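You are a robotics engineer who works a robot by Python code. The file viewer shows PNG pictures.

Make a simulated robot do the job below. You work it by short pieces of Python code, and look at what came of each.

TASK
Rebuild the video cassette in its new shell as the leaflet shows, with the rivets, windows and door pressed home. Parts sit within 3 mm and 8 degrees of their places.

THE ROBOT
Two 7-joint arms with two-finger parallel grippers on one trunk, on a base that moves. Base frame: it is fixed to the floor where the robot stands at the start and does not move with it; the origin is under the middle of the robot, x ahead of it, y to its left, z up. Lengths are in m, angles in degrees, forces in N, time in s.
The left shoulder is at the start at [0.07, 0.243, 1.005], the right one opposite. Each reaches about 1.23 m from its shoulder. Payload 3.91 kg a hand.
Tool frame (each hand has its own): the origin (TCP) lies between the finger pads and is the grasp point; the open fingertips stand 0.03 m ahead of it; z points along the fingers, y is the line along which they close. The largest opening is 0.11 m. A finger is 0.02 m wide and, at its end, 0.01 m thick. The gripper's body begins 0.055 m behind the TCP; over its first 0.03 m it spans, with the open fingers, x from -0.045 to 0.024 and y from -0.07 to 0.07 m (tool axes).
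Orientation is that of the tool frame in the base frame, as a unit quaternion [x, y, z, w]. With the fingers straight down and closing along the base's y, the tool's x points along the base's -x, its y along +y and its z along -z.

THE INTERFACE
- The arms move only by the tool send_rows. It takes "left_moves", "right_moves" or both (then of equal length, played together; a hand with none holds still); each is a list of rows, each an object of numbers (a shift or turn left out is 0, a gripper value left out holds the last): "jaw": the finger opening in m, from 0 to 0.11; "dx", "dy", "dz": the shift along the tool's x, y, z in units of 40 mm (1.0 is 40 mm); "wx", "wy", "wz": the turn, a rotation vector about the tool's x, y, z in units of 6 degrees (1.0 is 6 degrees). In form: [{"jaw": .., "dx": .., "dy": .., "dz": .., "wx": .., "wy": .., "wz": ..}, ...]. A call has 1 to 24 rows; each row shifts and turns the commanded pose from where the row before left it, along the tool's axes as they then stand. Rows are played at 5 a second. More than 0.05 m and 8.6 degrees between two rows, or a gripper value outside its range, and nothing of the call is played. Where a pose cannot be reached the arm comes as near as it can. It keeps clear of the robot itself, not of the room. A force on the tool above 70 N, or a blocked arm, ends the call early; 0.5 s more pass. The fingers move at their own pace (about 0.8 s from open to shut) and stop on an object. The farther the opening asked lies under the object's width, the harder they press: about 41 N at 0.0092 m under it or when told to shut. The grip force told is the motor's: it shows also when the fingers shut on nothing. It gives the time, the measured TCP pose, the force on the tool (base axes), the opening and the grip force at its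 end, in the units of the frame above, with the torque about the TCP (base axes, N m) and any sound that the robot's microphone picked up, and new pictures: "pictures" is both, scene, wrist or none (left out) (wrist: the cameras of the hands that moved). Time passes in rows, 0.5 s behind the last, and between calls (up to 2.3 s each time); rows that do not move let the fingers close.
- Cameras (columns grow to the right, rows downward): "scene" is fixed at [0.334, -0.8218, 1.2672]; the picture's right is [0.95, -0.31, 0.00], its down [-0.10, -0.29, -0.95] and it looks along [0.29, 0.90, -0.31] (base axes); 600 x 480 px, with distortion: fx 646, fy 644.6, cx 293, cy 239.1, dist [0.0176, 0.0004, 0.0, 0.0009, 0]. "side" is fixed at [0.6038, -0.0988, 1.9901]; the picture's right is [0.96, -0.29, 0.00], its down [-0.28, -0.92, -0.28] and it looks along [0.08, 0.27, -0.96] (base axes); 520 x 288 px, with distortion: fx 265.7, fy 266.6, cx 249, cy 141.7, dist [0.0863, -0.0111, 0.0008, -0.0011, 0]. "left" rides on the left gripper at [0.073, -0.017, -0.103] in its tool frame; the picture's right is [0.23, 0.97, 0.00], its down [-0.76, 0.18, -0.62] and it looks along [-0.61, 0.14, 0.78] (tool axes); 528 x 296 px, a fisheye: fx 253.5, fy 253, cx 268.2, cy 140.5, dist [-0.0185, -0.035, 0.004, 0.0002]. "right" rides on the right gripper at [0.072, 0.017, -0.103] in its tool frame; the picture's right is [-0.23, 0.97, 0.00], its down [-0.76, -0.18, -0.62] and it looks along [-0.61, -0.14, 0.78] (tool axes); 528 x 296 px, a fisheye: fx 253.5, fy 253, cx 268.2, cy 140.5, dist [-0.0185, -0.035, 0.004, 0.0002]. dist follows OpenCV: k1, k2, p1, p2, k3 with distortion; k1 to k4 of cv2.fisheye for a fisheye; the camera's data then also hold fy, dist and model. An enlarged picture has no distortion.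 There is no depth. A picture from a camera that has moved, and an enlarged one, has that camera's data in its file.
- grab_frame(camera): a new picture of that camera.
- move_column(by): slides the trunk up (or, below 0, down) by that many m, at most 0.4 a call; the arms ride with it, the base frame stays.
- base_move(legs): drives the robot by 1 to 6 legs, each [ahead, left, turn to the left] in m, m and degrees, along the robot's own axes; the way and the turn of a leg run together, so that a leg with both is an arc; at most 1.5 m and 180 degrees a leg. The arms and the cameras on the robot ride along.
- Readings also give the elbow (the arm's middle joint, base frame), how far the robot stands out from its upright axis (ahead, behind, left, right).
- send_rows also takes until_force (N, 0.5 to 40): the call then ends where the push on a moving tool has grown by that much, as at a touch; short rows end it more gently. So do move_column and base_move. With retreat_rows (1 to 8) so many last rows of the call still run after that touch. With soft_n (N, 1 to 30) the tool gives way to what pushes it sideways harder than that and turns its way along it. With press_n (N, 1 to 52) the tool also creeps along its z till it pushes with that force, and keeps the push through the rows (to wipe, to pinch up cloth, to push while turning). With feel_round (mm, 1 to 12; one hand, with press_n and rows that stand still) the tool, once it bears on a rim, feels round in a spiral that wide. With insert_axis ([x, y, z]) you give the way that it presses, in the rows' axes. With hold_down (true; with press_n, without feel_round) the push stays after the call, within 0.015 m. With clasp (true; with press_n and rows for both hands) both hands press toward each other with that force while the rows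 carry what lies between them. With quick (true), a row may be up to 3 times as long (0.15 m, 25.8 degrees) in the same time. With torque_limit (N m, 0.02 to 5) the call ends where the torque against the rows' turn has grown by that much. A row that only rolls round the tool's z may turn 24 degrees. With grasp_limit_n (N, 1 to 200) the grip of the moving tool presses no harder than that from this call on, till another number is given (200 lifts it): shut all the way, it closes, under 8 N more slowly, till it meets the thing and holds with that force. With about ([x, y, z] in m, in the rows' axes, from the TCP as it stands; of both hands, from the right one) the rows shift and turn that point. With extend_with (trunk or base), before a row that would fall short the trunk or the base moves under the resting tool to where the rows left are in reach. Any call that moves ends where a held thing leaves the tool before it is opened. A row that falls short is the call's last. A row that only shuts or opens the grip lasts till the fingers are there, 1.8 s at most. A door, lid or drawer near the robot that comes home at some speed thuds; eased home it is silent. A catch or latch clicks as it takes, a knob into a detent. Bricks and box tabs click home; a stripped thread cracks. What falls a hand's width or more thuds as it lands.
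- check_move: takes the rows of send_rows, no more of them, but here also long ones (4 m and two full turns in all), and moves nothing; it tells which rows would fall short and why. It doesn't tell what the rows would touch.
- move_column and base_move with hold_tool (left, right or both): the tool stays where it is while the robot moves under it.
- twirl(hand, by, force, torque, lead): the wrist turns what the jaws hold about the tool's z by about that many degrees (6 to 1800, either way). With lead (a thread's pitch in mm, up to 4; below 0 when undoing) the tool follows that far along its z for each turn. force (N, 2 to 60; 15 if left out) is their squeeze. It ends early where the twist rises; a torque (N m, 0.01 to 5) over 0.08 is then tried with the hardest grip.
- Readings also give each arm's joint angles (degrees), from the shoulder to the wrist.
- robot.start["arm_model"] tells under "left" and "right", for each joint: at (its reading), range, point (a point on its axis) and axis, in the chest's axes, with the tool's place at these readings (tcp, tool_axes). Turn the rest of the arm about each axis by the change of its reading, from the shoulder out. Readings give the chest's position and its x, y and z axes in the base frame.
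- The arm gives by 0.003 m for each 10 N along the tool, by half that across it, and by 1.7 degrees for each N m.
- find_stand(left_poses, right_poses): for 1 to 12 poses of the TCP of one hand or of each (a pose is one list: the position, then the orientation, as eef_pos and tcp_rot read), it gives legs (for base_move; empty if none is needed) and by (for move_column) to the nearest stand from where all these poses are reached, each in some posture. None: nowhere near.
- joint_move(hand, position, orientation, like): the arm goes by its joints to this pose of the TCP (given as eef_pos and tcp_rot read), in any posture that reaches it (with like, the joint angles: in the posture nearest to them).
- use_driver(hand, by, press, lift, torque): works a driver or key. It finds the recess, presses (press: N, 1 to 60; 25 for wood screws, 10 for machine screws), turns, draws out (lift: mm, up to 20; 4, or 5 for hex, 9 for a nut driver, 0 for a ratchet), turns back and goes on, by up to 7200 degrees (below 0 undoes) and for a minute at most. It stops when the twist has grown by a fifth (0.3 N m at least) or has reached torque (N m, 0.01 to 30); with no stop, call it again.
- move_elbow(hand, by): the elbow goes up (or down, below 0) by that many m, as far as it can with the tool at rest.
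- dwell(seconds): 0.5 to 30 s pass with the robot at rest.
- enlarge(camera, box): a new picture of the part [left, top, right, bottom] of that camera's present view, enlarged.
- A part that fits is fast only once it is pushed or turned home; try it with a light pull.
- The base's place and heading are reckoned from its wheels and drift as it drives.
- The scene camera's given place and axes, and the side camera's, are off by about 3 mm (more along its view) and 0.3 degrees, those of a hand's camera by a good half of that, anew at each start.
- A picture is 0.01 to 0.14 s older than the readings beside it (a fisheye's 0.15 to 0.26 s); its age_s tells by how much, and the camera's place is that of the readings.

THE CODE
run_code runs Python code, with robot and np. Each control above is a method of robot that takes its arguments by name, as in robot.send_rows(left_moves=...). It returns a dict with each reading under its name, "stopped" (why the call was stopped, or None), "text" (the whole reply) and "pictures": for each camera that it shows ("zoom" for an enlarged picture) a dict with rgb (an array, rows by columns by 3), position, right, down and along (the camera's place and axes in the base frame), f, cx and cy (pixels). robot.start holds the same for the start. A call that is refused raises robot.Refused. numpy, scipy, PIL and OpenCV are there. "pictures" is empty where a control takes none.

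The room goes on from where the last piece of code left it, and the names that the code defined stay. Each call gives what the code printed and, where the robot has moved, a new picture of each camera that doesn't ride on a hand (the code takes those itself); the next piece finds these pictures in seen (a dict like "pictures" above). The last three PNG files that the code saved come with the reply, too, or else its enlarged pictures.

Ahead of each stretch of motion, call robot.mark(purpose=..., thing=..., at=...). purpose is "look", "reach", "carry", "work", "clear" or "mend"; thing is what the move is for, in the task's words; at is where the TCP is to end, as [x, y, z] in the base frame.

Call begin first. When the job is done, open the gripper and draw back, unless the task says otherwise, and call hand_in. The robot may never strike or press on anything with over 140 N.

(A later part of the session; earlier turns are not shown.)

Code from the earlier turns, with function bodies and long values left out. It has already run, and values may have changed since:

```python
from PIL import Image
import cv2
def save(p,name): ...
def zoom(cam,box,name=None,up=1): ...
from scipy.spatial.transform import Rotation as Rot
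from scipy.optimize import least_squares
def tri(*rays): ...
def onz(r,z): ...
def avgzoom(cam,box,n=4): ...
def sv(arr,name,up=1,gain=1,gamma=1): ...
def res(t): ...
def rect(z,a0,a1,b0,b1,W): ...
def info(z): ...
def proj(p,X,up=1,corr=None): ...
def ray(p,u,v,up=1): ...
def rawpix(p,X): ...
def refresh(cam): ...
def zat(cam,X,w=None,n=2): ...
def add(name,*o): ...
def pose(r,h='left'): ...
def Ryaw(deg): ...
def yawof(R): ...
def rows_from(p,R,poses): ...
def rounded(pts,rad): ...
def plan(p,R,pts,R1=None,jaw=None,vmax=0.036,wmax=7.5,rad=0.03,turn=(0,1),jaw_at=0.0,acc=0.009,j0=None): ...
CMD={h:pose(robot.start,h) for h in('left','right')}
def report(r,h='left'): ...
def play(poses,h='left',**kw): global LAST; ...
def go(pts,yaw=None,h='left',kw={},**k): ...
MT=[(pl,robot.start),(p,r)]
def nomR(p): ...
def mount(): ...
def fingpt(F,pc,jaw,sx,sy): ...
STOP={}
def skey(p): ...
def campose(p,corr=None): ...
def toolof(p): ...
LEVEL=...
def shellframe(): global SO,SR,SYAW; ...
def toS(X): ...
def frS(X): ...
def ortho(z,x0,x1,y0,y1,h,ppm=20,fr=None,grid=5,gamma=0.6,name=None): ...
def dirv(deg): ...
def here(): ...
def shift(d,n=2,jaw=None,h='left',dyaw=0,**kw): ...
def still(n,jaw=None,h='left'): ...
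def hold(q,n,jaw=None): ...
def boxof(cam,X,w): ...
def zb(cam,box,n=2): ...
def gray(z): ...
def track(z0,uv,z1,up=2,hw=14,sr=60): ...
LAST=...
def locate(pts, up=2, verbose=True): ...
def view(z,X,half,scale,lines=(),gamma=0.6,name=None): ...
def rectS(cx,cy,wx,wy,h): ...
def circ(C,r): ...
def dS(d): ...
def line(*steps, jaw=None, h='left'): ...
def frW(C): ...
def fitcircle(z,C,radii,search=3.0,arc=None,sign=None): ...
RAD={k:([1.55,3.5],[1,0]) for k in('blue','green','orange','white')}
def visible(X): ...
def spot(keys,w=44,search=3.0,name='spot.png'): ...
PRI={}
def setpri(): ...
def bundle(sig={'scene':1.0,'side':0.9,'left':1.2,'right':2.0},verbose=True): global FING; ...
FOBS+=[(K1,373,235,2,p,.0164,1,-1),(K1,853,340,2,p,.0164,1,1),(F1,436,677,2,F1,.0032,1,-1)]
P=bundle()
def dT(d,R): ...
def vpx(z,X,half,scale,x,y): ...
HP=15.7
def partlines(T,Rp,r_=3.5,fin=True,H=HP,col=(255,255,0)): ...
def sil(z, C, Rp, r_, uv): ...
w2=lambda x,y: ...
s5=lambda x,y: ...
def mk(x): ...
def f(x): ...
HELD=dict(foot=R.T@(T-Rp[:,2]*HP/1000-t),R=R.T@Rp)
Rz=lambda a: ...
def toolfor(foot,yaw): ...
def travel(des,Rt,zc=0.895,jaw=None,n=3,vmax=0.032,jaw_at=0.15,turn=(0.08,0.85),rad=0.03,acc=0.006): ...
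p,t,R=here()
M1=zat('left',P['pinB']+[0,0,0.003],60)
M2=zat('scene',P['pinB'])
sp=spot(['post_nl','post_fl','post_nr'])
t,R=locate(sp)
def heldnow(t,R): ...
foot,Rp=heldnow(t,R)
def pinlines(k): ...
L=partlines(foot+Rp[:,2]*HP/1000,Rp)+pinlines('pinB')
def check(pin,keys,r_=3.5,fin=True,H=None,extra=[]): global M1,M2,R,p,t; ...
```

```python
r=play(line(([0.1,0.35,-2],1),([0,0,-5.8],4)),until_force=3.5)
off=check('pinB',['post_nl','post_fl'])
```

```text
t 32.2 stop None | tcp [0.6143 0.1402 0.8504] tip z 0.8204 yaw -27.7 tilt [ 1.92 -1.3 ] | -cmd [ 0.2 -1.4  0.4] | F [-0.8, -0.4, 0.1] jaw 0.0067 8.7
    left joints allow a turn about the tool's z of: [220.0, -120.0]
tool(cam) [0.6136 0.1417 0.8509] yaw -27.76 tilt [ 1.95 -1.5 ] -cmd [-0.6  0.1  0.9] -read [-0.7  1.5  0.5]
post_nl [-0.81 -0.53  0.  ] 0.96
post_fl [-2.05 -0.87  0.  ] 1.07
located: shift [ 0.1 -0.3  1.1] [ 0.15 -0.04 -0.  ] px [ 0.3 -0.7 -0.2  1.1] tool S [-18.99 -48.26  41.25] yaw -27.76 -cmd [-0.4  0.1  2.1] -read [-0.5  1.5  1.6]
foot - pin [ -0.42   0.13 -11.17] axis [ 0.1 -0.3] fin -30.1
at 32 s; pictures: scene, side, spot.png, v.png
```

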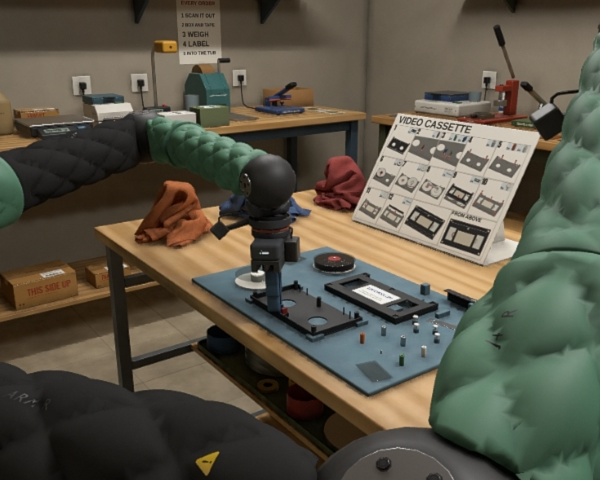

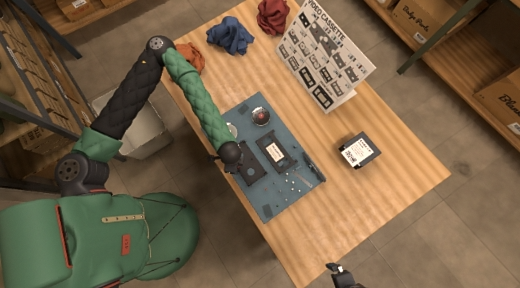

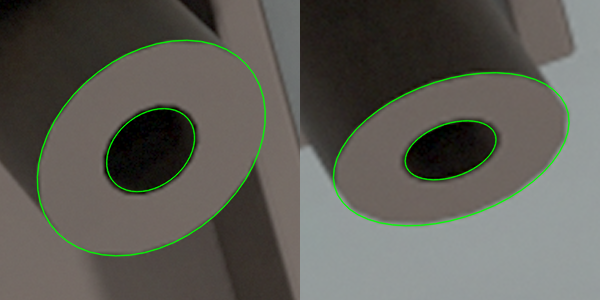

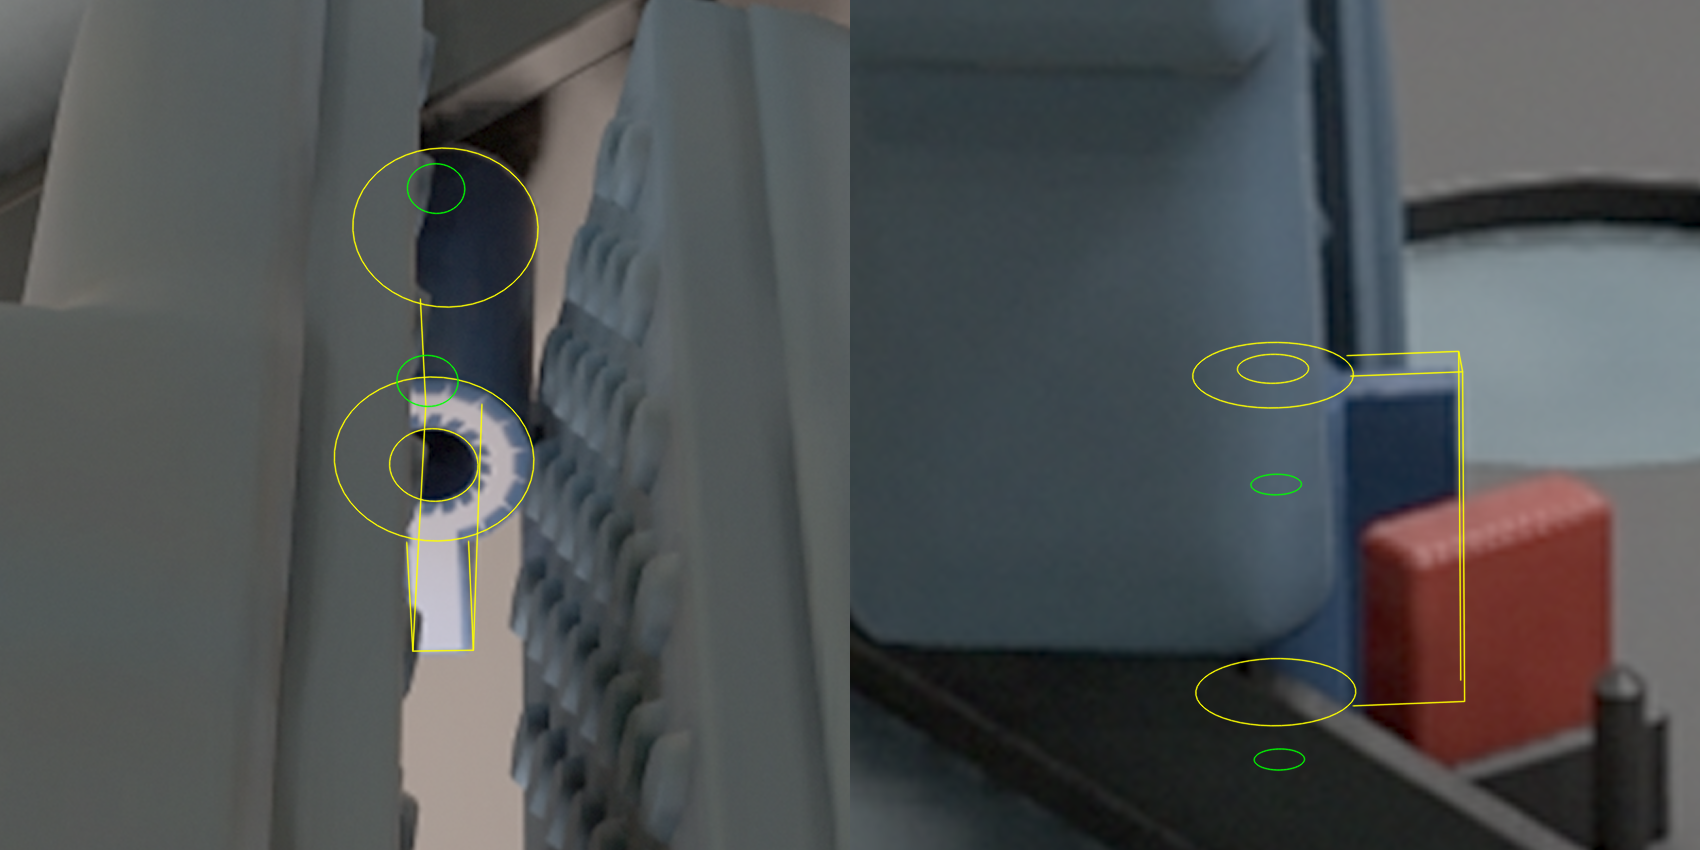

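```python
robot.mark(purpose='clear',thing='blue pawl',at=list(t+[0,0,0.02]))
r=play(line(([0,0,-0.6],1),([0,0,0],2,0.0108),([0,0,4],1),([0,0,7],1)))
ERR=np.array([-0.0005,0.0003,0.0002]); yg=50+17
des=P['green']-0.0063*dirv(yg)+[0,0,0.0298+0.006]
robot.mark(purpose='reach',thing='green pawl',at=list(des-[0,0,0.0117]))
r=travel(des,yg,zc=0.89,jaw=0.016,turn=(0.05,0.9))
p,t,R=here(); sv(p['rgb'],'w.png',2)
K1=zat('left',P['green']-[0,0,0.002],56); sv(K1['rgb'],'k1.png',2,gamma=0.7)
K3=zat('scene',frS([0,-42,12])); view(K3,frS([-5,-42,12]),80,5,name='k3.png');
```

```text
t 33.7 stop None | tcp [0.6136 0.1402 0.8609] tip z 0.8309 yaw -27.8 tilt [ 1.86 -1.52] | -cmd [-0.5 -1.4  0.5] | F [-0.4, 0.3, 0.4] jaw 0.0105 0.1
    left joints allow a turn about the tool's z of: [220.0, -120.0]
t 38.0 stop None | tcp [ 0.7369 -0.0876  0.8586] tip z 0.8286 yaw 67.0 tilt [-0.19 -0.13] | -cmd [-0.4 -0.8 -1. ] | F [-0.1, 0.3, -0.4] jaw 0.0154 0.0
    left joints allow a turn about the tool's z of: [310.0, -30.0]
tool(cam) [ 0.7358 -0.0874  0.8606] yaw 66.92 tilt [-0.16 -0.07] -cmd [-1.5 -0.5  1. ] -read [-1.1  0.2  2. ]
at 38 s; pictures: scene, side, w.png, k1.png, k3.png
```

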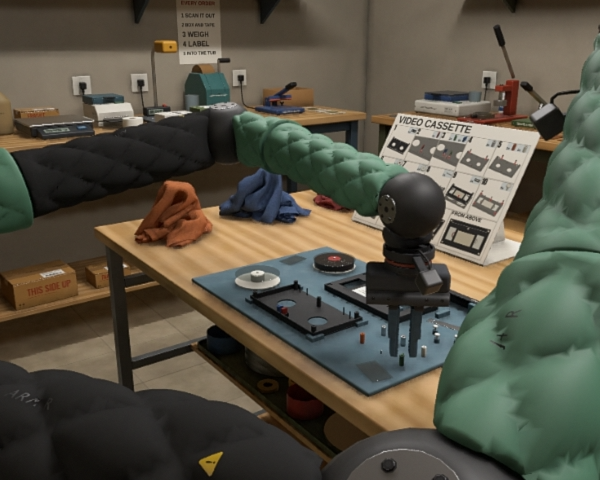

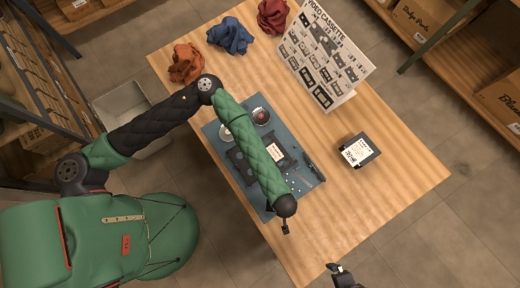

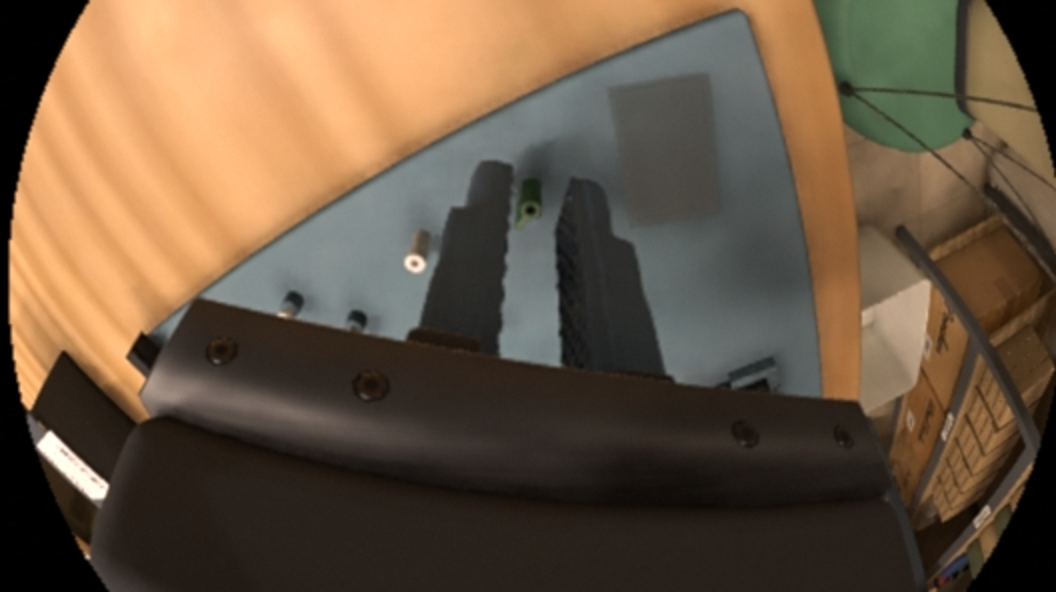

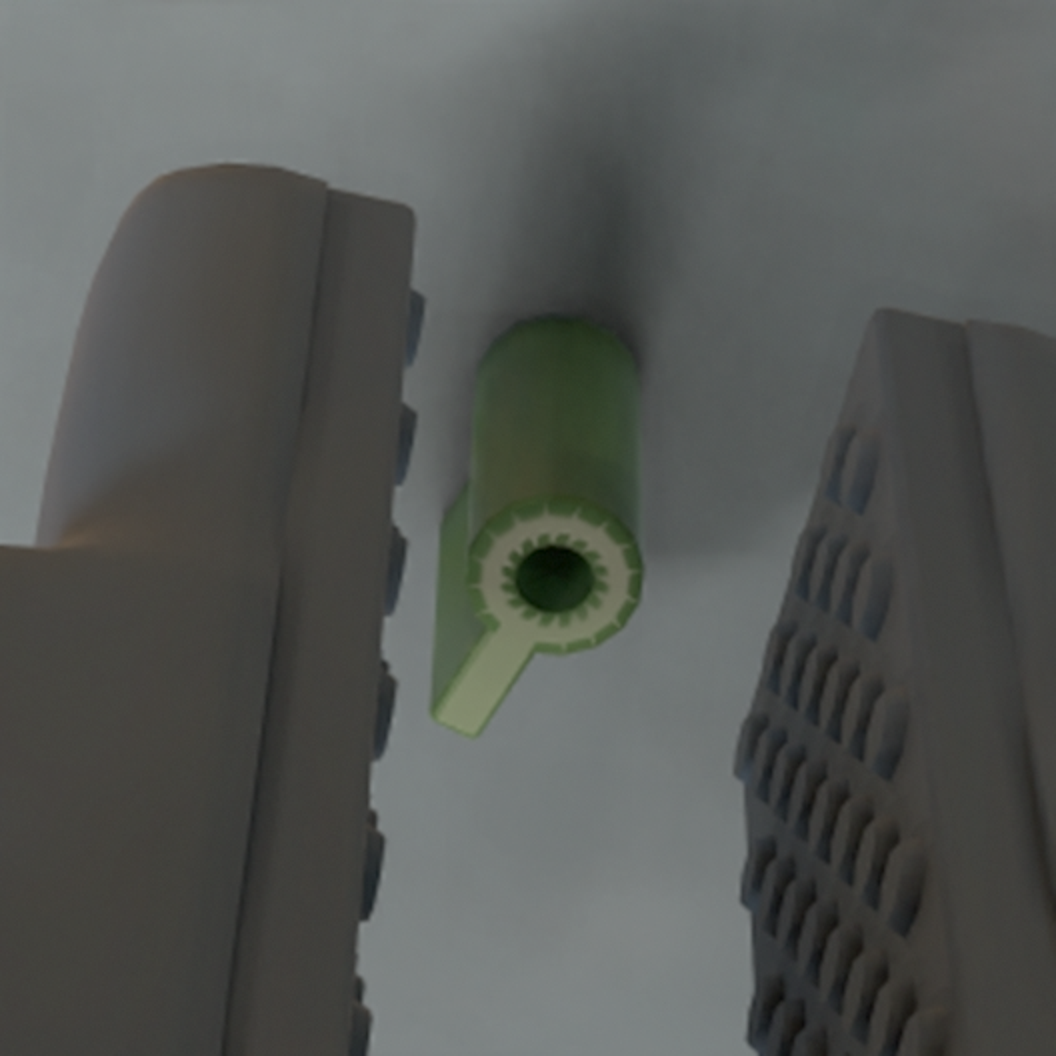

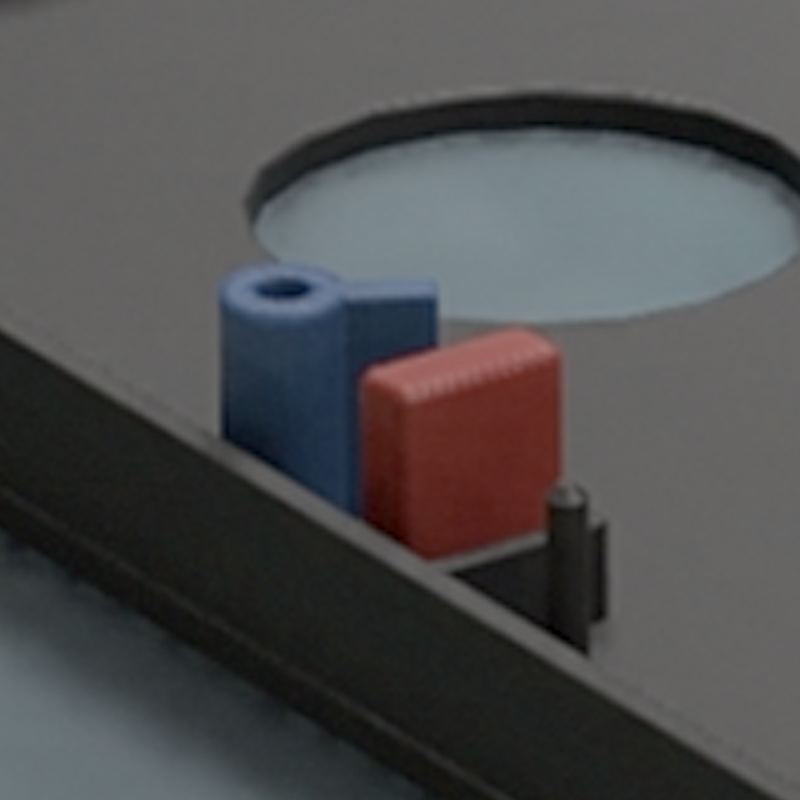

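```python
sp=spot(['green','white'])
for k,o in zip(['green','white'],sp): add(k,(o[0],o[2],o[3],2))
FOBS+=[(K1,415,206,2,p,.0154,1,-1),(K1,877,307,2,p,.0154,1,1)]
Wn=zat('left',(P['win1a']+P['win1c'])/2,100); sv(Wn['rgb'],'wn.png',2,gamma=0.8)
P=bundle(); t,R=toolof(p); rel=R.T@(P['green']-t)*1000; print('in tool',rel,'-cmd',(t-CMD['left'][0])*1000)
tip=onz(ray(K1,453,727,2),P['green'][2])-P['green']; print('fin',np.linalg.norm(tip),np.degrees(np.arctan2(tip[1],tip[0])),'yaw',yawof(R))
refresh('side'); J1=zat('side',frS([-5,-42,15]),n=3)
Image.fromarray(np.hstack([ortho(z,-22,10,-52,-28,15.7,ppm=20,gamma=0.6) for z in(J1,K3)])).save('v.png')
```

```text
green [-0.89  0.85  0.  ] 0.8
white [-0.76  0.67  0.  ] 0.95
scene [ 2.0194 -1.6259 -4.5053] [ 0.0303 -0.1547  0.1792]
side [ 0.7753  0.0786 -1.0818] [0.049  0.1145 0.0406]
left [ 1.9006 -0.9149  3.2986] [-0.0785 -0.0526 -0.0056]
right [-0.3051  0.783   0.75  ] [-0.0625 -0.0394  0.0155]
stops [[0.0, 0.0, 0.0], [0.0, -0.2, -0.1], [-0.4, 0.6, 0.0], [0.2, -0.1, -0.7], [-0.5, 0.3, 0.4], [0.3, 0.1, 0.2], [0.2, -0.4, 0.0], [0.1, -0.1, -0.0]]
FING [ 0.1167 -0.136  29.8309  9.6671  0.8147] shell [0.6654 0.138  0.8107] 17.410056766496716
  off post_fr right [ 1.4 -0.8]
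  off sprhole left [0.1 0.5]
  off top_fl scene [-0.8  0.3]
  off fing scene [0.6 0.7]
  off fing scene [0.7 0.4]
in tool [-7.4355  0.2576 35.6904] -cmd [-0.6248 -0.6665  0.0105]
fin 0.008142707028852591 48.96732319472448 yaw 66.95560574730379
at 38 s; pictures: spot.png, wn.png, v.png
```

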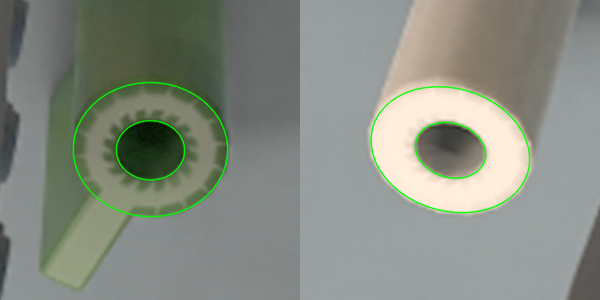

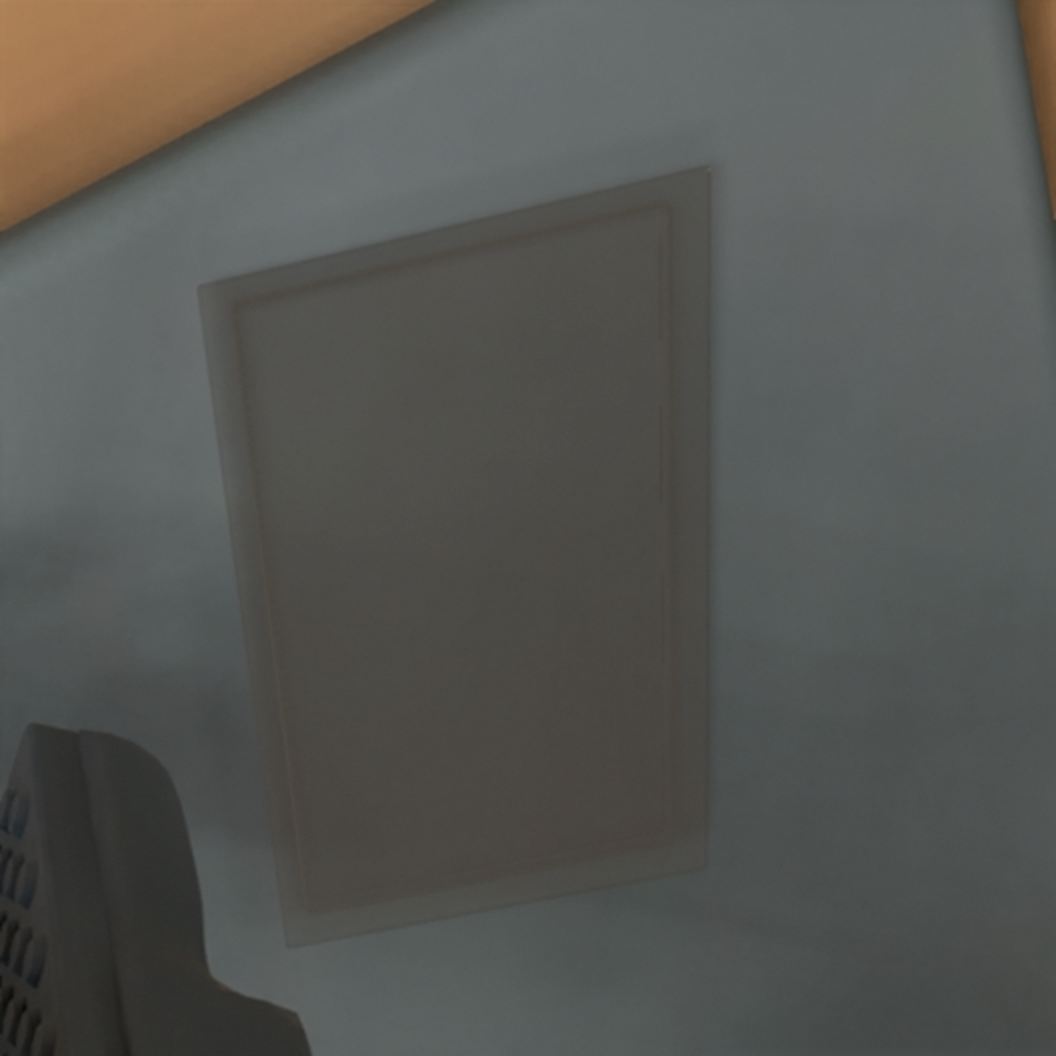

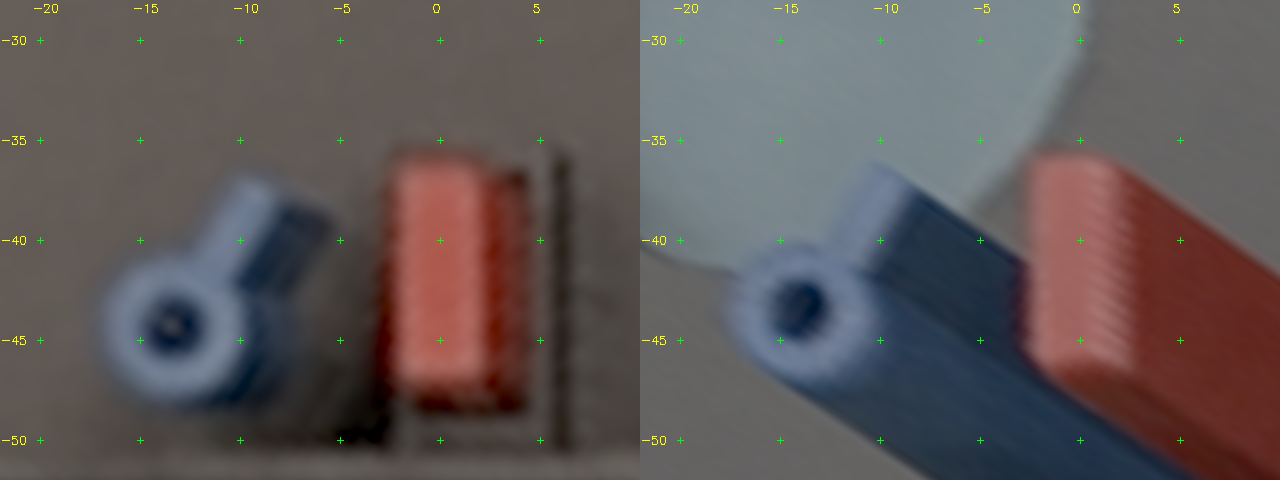

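```python
for k,uv in dict(win1d=(711,165),win1c=(198,287),win1b=(288,947),win1a=(707,869)).items(): add(k,(Wn,*uv,2))
def godown(rel,want,drift=(0,0.5,0),n=2,jaw=None):
    d=dT([rel[0]-want[0],rel[1]-want[1],0],R)-SR.T@np.array(drift,float); d[2]=0; dz=-(rel[2]-want[2])
    return play(line((d+[0,0,-1.5],1),([0,0,(dz+1.5)*0.8],2,jaw),([0,0,(dz+1.5)*0.2],1),([0,0,0],n)))
r=godown(rel,(-6.3,0,24.1),drift=(0,0.7,0))
p,t,R=here(); sp=spot(['green','white']); t,R=locate(sp); rel=R.T@(P['green']-t)*1000; print('in tool',rel)
```

```text
t 39.3 stop None | tcp [ 0.7366 -0.0869  0.8479] tip z 0.8179 yaw 67.0 tilt [-0.19 -0.13] | -cmd [-0.9 -0.5 -0.1] | F [-0.4, -0.5, 0.6] jaw 0.0154 0.1
    left joints allow a turn about the tool's z of: [310.0, -30.0]
tool(cam) [ 0.735  -0.0864  0.8482] yaw 66.84 tilt [-0.07 -0.1 ] -cmd [-2.6 -0.1  0.2] -read [-1.6  0.5  0.3]
green [-1.76 -0.34  0.  ] 0.84
white [-1.9  -0.46  0.  ] 0.97
located: shift [1.9 0.1 0.4] [-0.    0.02  0.07] px [-0.  -0.  -0.2  0.3] tool S [235.35   0.9   37.88] yaw 66.91 -cmd [-0.8  0.   0.6] -read [0.1 0.6 0.7]
in tool [-6.3502 -0.1504 24.6842]
at 39 s; pictures: scene, side, spot.png
```

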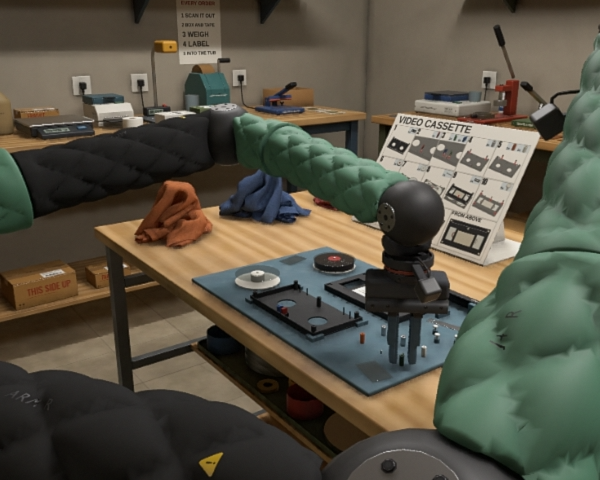

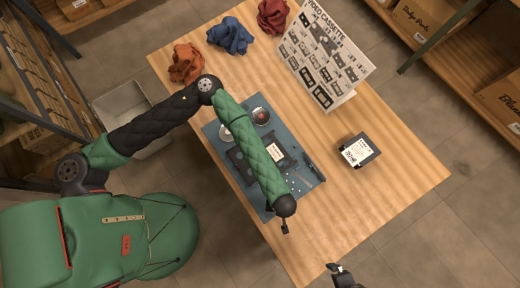

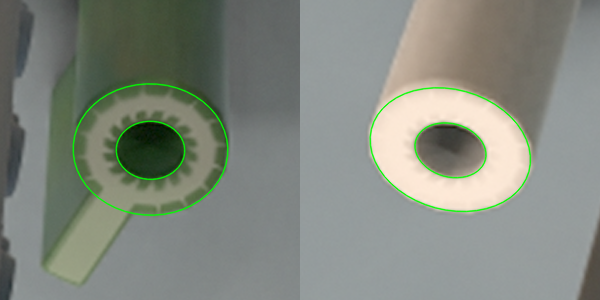

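```python
r=play(line(([0,0,-0.5],1,0.0105),([0,0,0],3,0.0037)))
p,t,R=here(); sp=spot(['white']); t,R=locate(sp)
K4=zat('left',P['green']-[0,0,0.004],56); sv(K4['rgb'],'k4.png',2,gamma=0.6)
K5=zat('scene',P['green']); view(K5,P['green'],90,5,name='k5.png');
```

```text
t 40.7 stop None | tcp [ 0.7371 -0.0871  0.8477] tip z 0.8177 yaw 67.0 tilt [-0.22  0.13] | -cmd [-0.4 -0.7  0.2] | F [0.8, -0.6, -0.1] jaw 0.0062 13.7
    left joints allow a turn about the tool's z of: [310.0, -30.0]
tool(cam) [ 0.7355 -0.0883  0.8484] yaw 66.90 tilt [-0.14  0.03] -cmd [-2.  -1.9  0.9] -read [-1.6 -1.2  0.7]
white [-1.45 -1.65  0.  ] 0.98
located: shift [1.5 1.3 0. ] [0.08 0.01 0.05] px [-0.1  0.3] tool S [235.92   0.97  37.86] yaw 66.94 -cmd [-0.6 -0.5  1.1] -read [-0.2  0.2  0.9]
at 41 s; pictures: scene, side, spot.png, k4.png, k5.png
```

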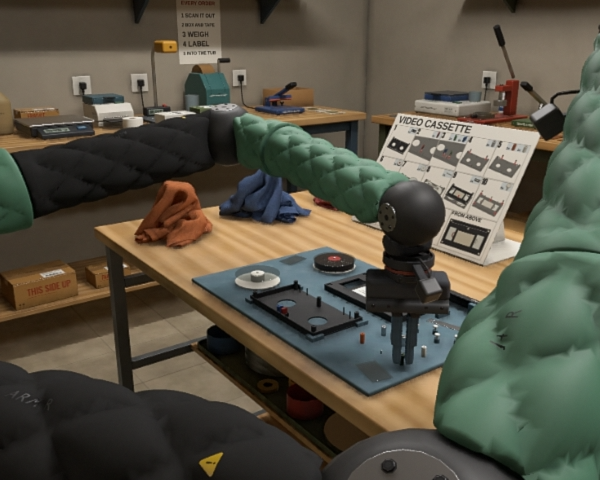

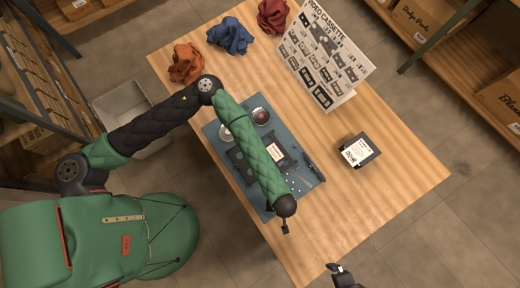

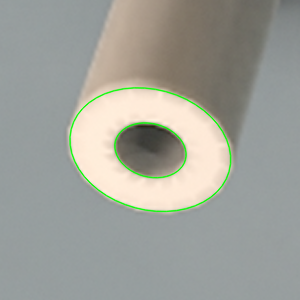

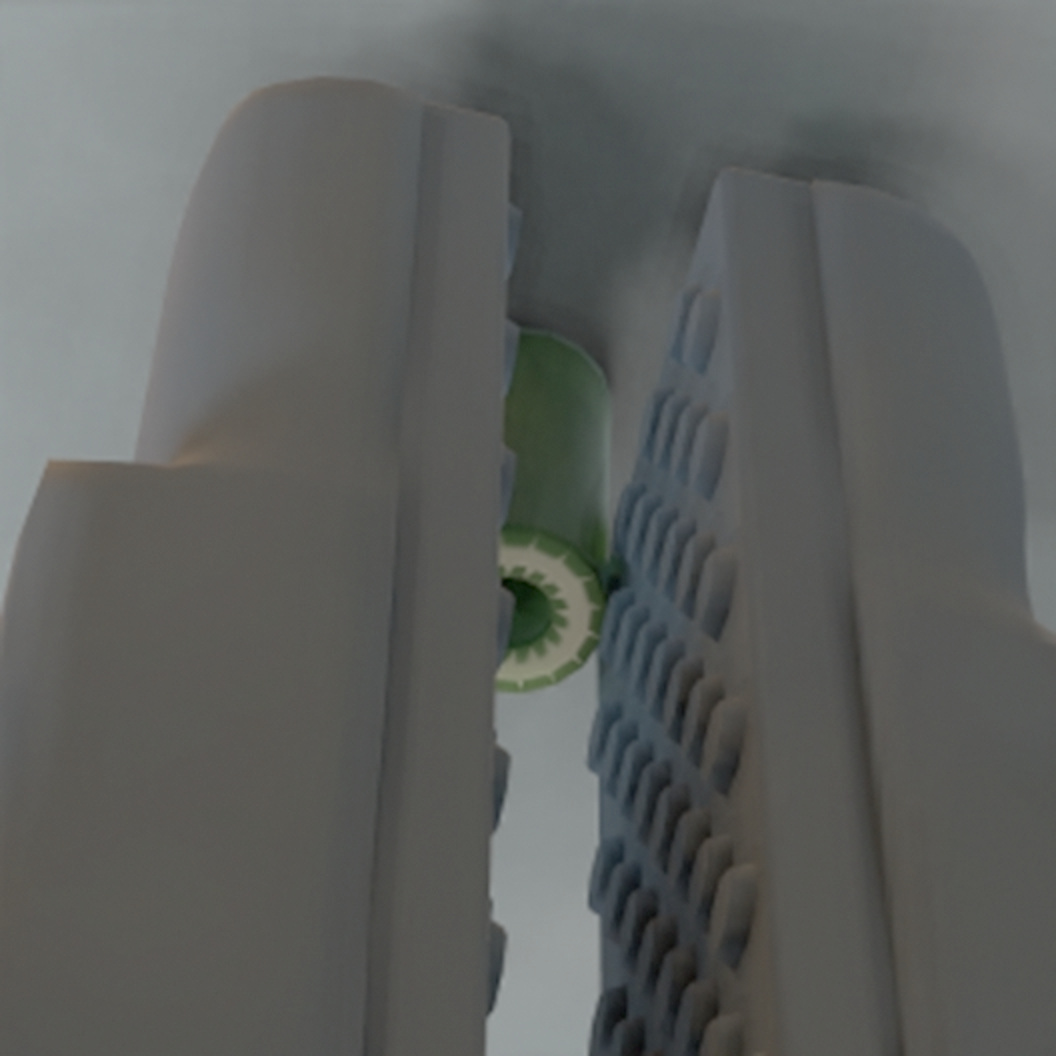

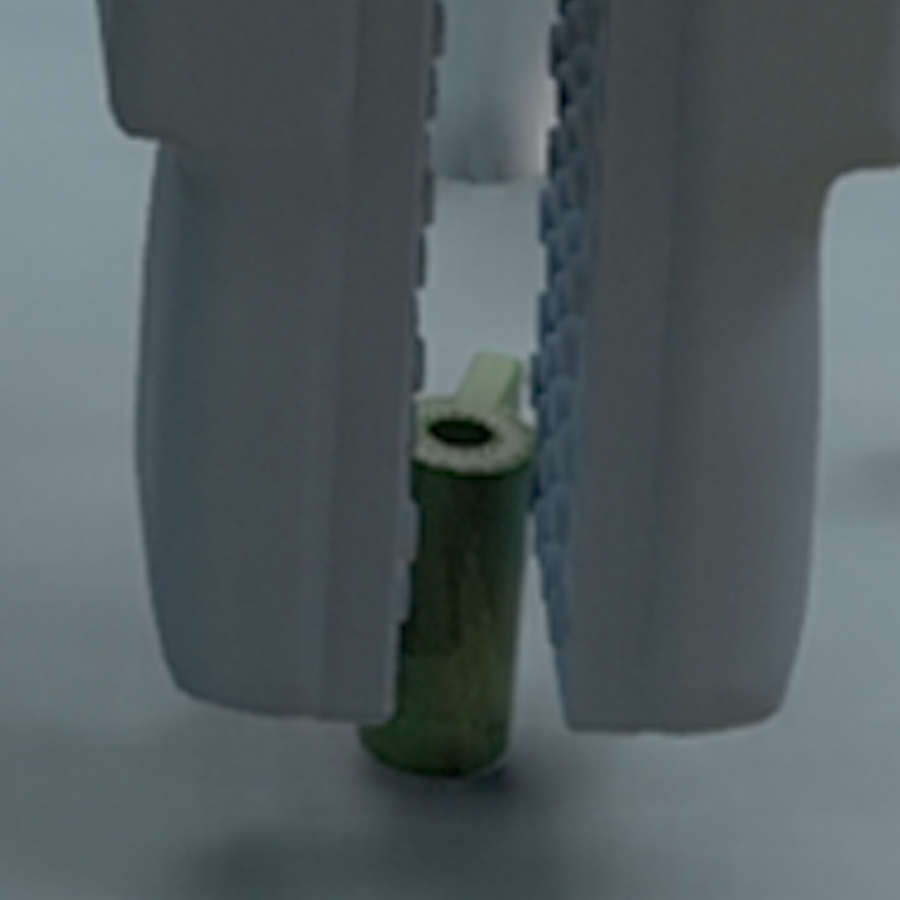

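```python
def fitheld(key,wtop,wsil,stop,ssil,r_=3.5,H=15.7,sfin=None,yaw0=0,wfin=None):
    global HELD
    s5=lambda x,y:vpx(K5,P[key],90,5,x,y)
    def mk(x): return P[key]+x[:3]/1000,Rot.from_rotvec(np.radians([x[3],x[4],0])).as_matrix()@Rz(x[5])
    def f(x):
        T,Rp=mk(x); W=lambda l:T+Rp@np.array(l)/1000
        r=[proj(K4,T)[0]-w2(*wtop),[sil(K4,W([0,0,-H+.3]),Rp,r_,w2(*a)) for a in wsil],[sil(K5,W([0,0,-H+.3]),Rp,r_,s5(*a)) for a in ssil],x[3:5]/3,[(x[5]-yaw0)/5,x[2]/0.7]]
        if stop: r+=[proj(K5,T)[0]-s5(*stop)]
        if sfin: r+=[proj(K5,W([8.2,0,0]))[0]-s5(*sfin)]
        return np.concatenate(r)
    s=least_squares(f,[0,0,0,0,0,yaw0]); print(s.x,s.fun.round(1)); T,Rp=mk(s.x)
    HELD=dict(foot=R.T@(T-Rp[:,2]*H/1000-t),R=R.T@Rp)
    print('top in tool',R.T@(T-t)*1000,'foot',HELD['foot']*1000,'fin rel',s.x[5]-yawof(R))
    L=partlines(T,Rp,r_,sfin is not None,H); Image.fromarray(np.hstack([view(K4,T-[0,0,.006],170,2.5,L),view(K5,T-[0,0,.006],68,6.25,L)])).save('v.png')
fitheld('green',(512,611),[(525,328),(575,343),(604,378)],(460,431),[(435,775),(372,757),(495,762)],sfin=(501,353),yaw0=49)
```

```text
[ 0.4524  0.0628  0.5857  0.4091  1.2821 49.638 ] [ 0.1  0.1  0.1  0.2 -0.3  0.6  1.4 -0.4  0.1  0.4  0.1  0.8 -0.2  1.1 -0.2  1.3]
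top in tool [-6.8991 -0.1746 24.0933] foot [-6.8552  0.143  39.79  ] fin rel -17.306223406832686
at 41 s; pictures: v.png
```

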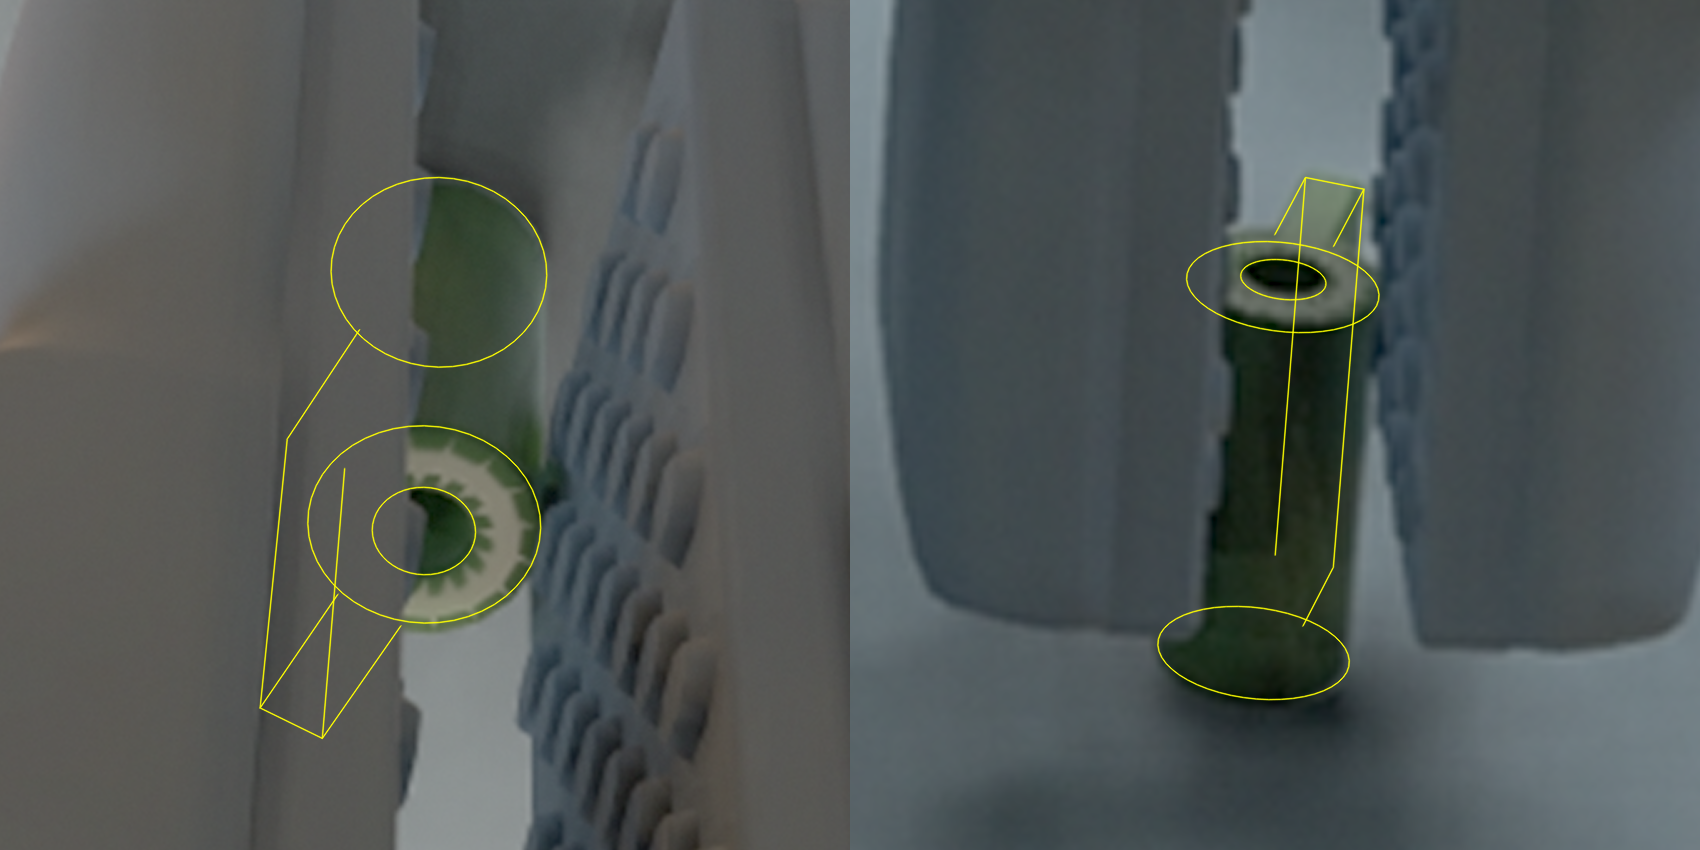

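```python
ERR=np.array([-0.0002,-0.0005,0.0013])
des,Rt=toolfor(P['pinG']+[0,0,0.0025],SYAW+30)
robot.mark(purpose='carry',thing='green pawl',at=list(des-[0,0,0.016]))
r=travel(des,Rt)
p=refresh('left'); sv(p['rgb'],'w.png',2); print([k for k in RAD if visible(P[k])])
off=check('pinG',['post_nl','post_nr'])
```

```text
t 44.2 stop None | tcp [0.6243 0.1063 0.8652] tip z 0.8352 yaw 64.6 tilt [ 0.82 -0.43] | -cmd [-0.4 -0.1 -0.3] | F [-1.2, -0.2, -0.2] jaw 0.0062 14.1
    left joints allow a turn about the tool's z of: [310.0, -30.0]
['orange', 'steel1', 'steel2', 'post_m', 'post_fr', 'post_nr', 'pinB', 'pinG', 'pinR1', 'pinR2']
tool(cam) [0.6222 0.1065 0.8642] yaw 64.52 tilt [ 0.84 -0.38] -cmd [-2.5  0.1 -1.4] -read [-2.1  0.2 -1. ]
post_nl [-2.31 -3.05  0.  ] 0.24
post_nr [-3.15 -0.61  0.  ] 0.92
located: shift [2.5 0.4 1.9] [ 0.03 -0.03  0.03] px [ 0.1  0.5 -0.3  0.1] tool S [ 17.36 -48.11  55.41] yaw 64.55 -cmd [-0.   0.6  0.6] -read [0.4 0.7 0.9]
foot - pin [-1.01  0.36  1.78] axis [0.2 0. ] fin 29.8
at 44 s; pictures: scene, side, w.png, spot.png, v.png
```

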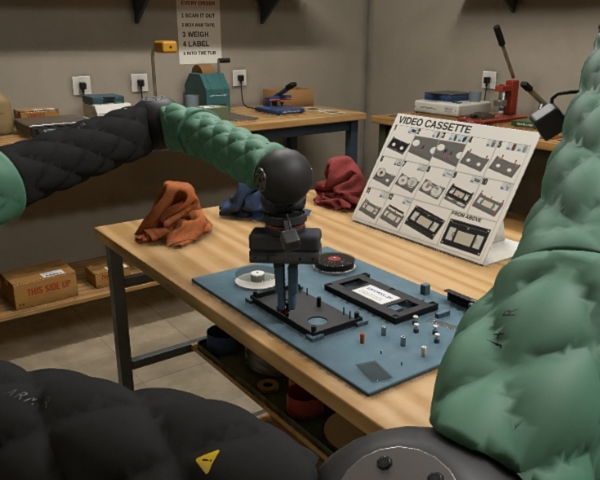

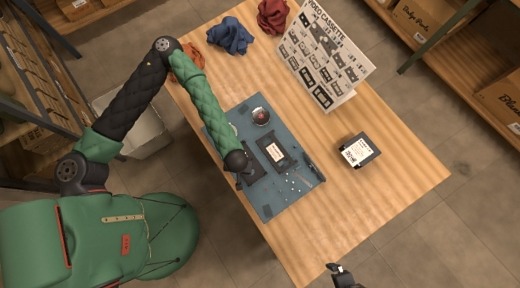

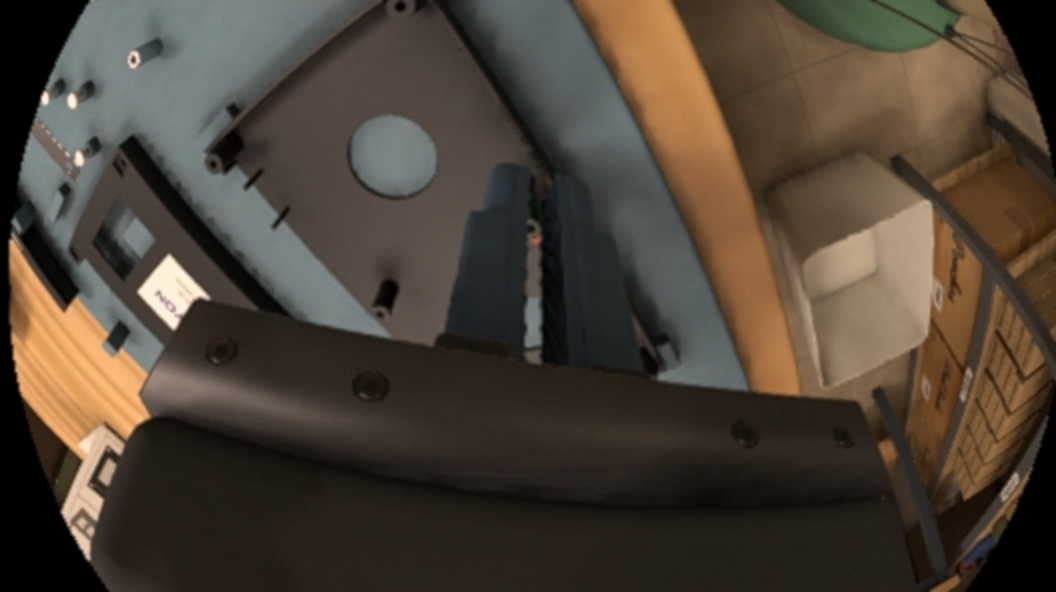

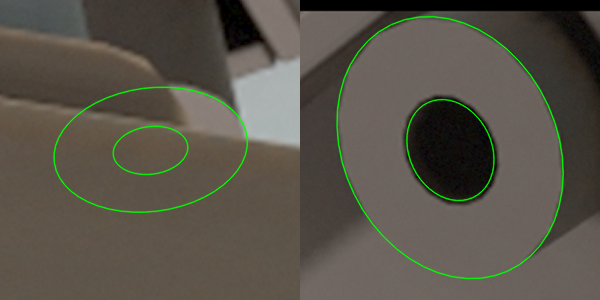

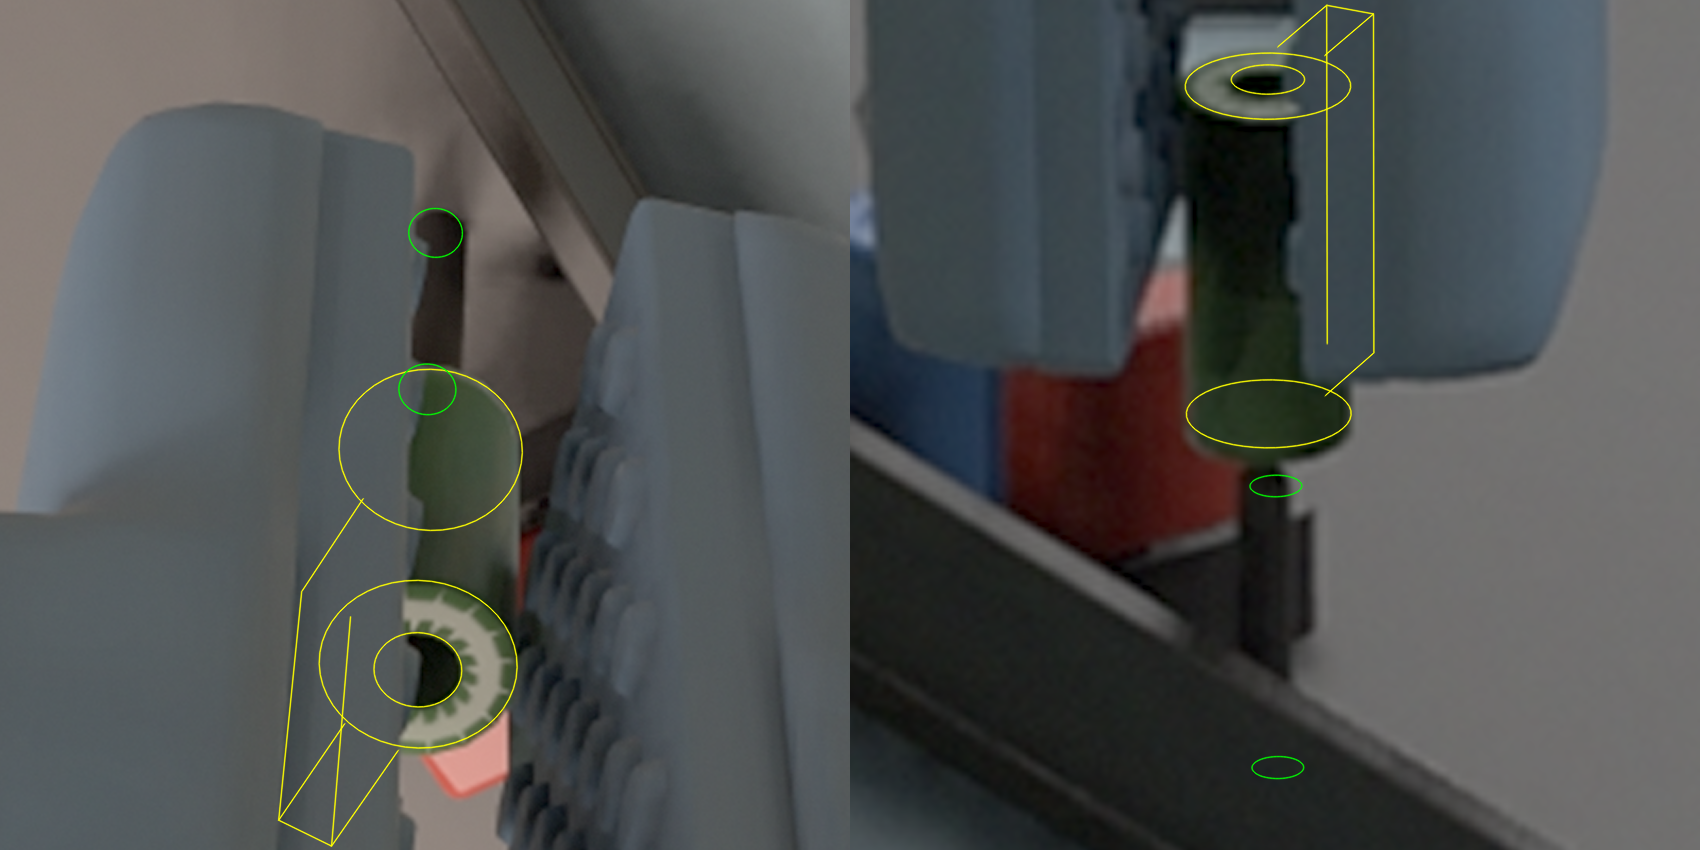

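```python
def spot(keys,w=44,search=2.5,name='spot.png',minsc=0.6):
    out=[];ims=[];txt=[]
    for k in keys:
        z=zat('left',P[k],w,n=1); X,uv,sc=fitcircle(z,P[k],RAD[k][0],search,sign=RAD[k][1]); ok=sc>minsc*(0.4 if k in LEVEL[2] else 1)
        if ok: out.append((z,P[k],*uv))
        txt.append('%s %s %.2f%s'%(k,((X-P[k])*1000)[:2].round(1),sc,'' if ok else ' REJ'))
        half=0.007*z['f']/np.linalg.norm(P[k]-z['position']); ims.append(cv2.resize(view(z,X,half,150/half,[(circ(X,r_),(0,255,0)) for r_ in RAD[k][0]]),(200,200)))
    print('; '.join(txt))
    if name: Image.fromarray(np.hstack(ims)).save(name)
    return out
def here():
    p=refresh('left')
    if skey(p) not in [skey(a) for a,_ in MT]: MT.append((p,LAST))
    setpri(); STOP.setdefault(skey(p),PRI[skey(p)]); t,R=toolof(p); return p,t,R
off=check('pinG',['post_nr','post_fr','post_m'])
```

```text
post_nr [-0. -0.] 0.88; post_fr [-0.  -0.1] 1.06; post_m [-0.2 -0.2] 0.99
located: shift [2.4 0.4 1.9] [ 0.04 -0.05  0.04] px [-0.2 -0.3  0.6  0.1 -0.7  1.1] tool S [ 17.33 -48.1   55.45] yaw 64.56 -cmd [-0.   0.6  0.6] -read [0.4 0.7 1. ]
foot - pin [-1.04  0.38  1.82] axis [ 0.2 -0. ] fin 29.8
at 44 s; pictures: spot.png, v.png
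```

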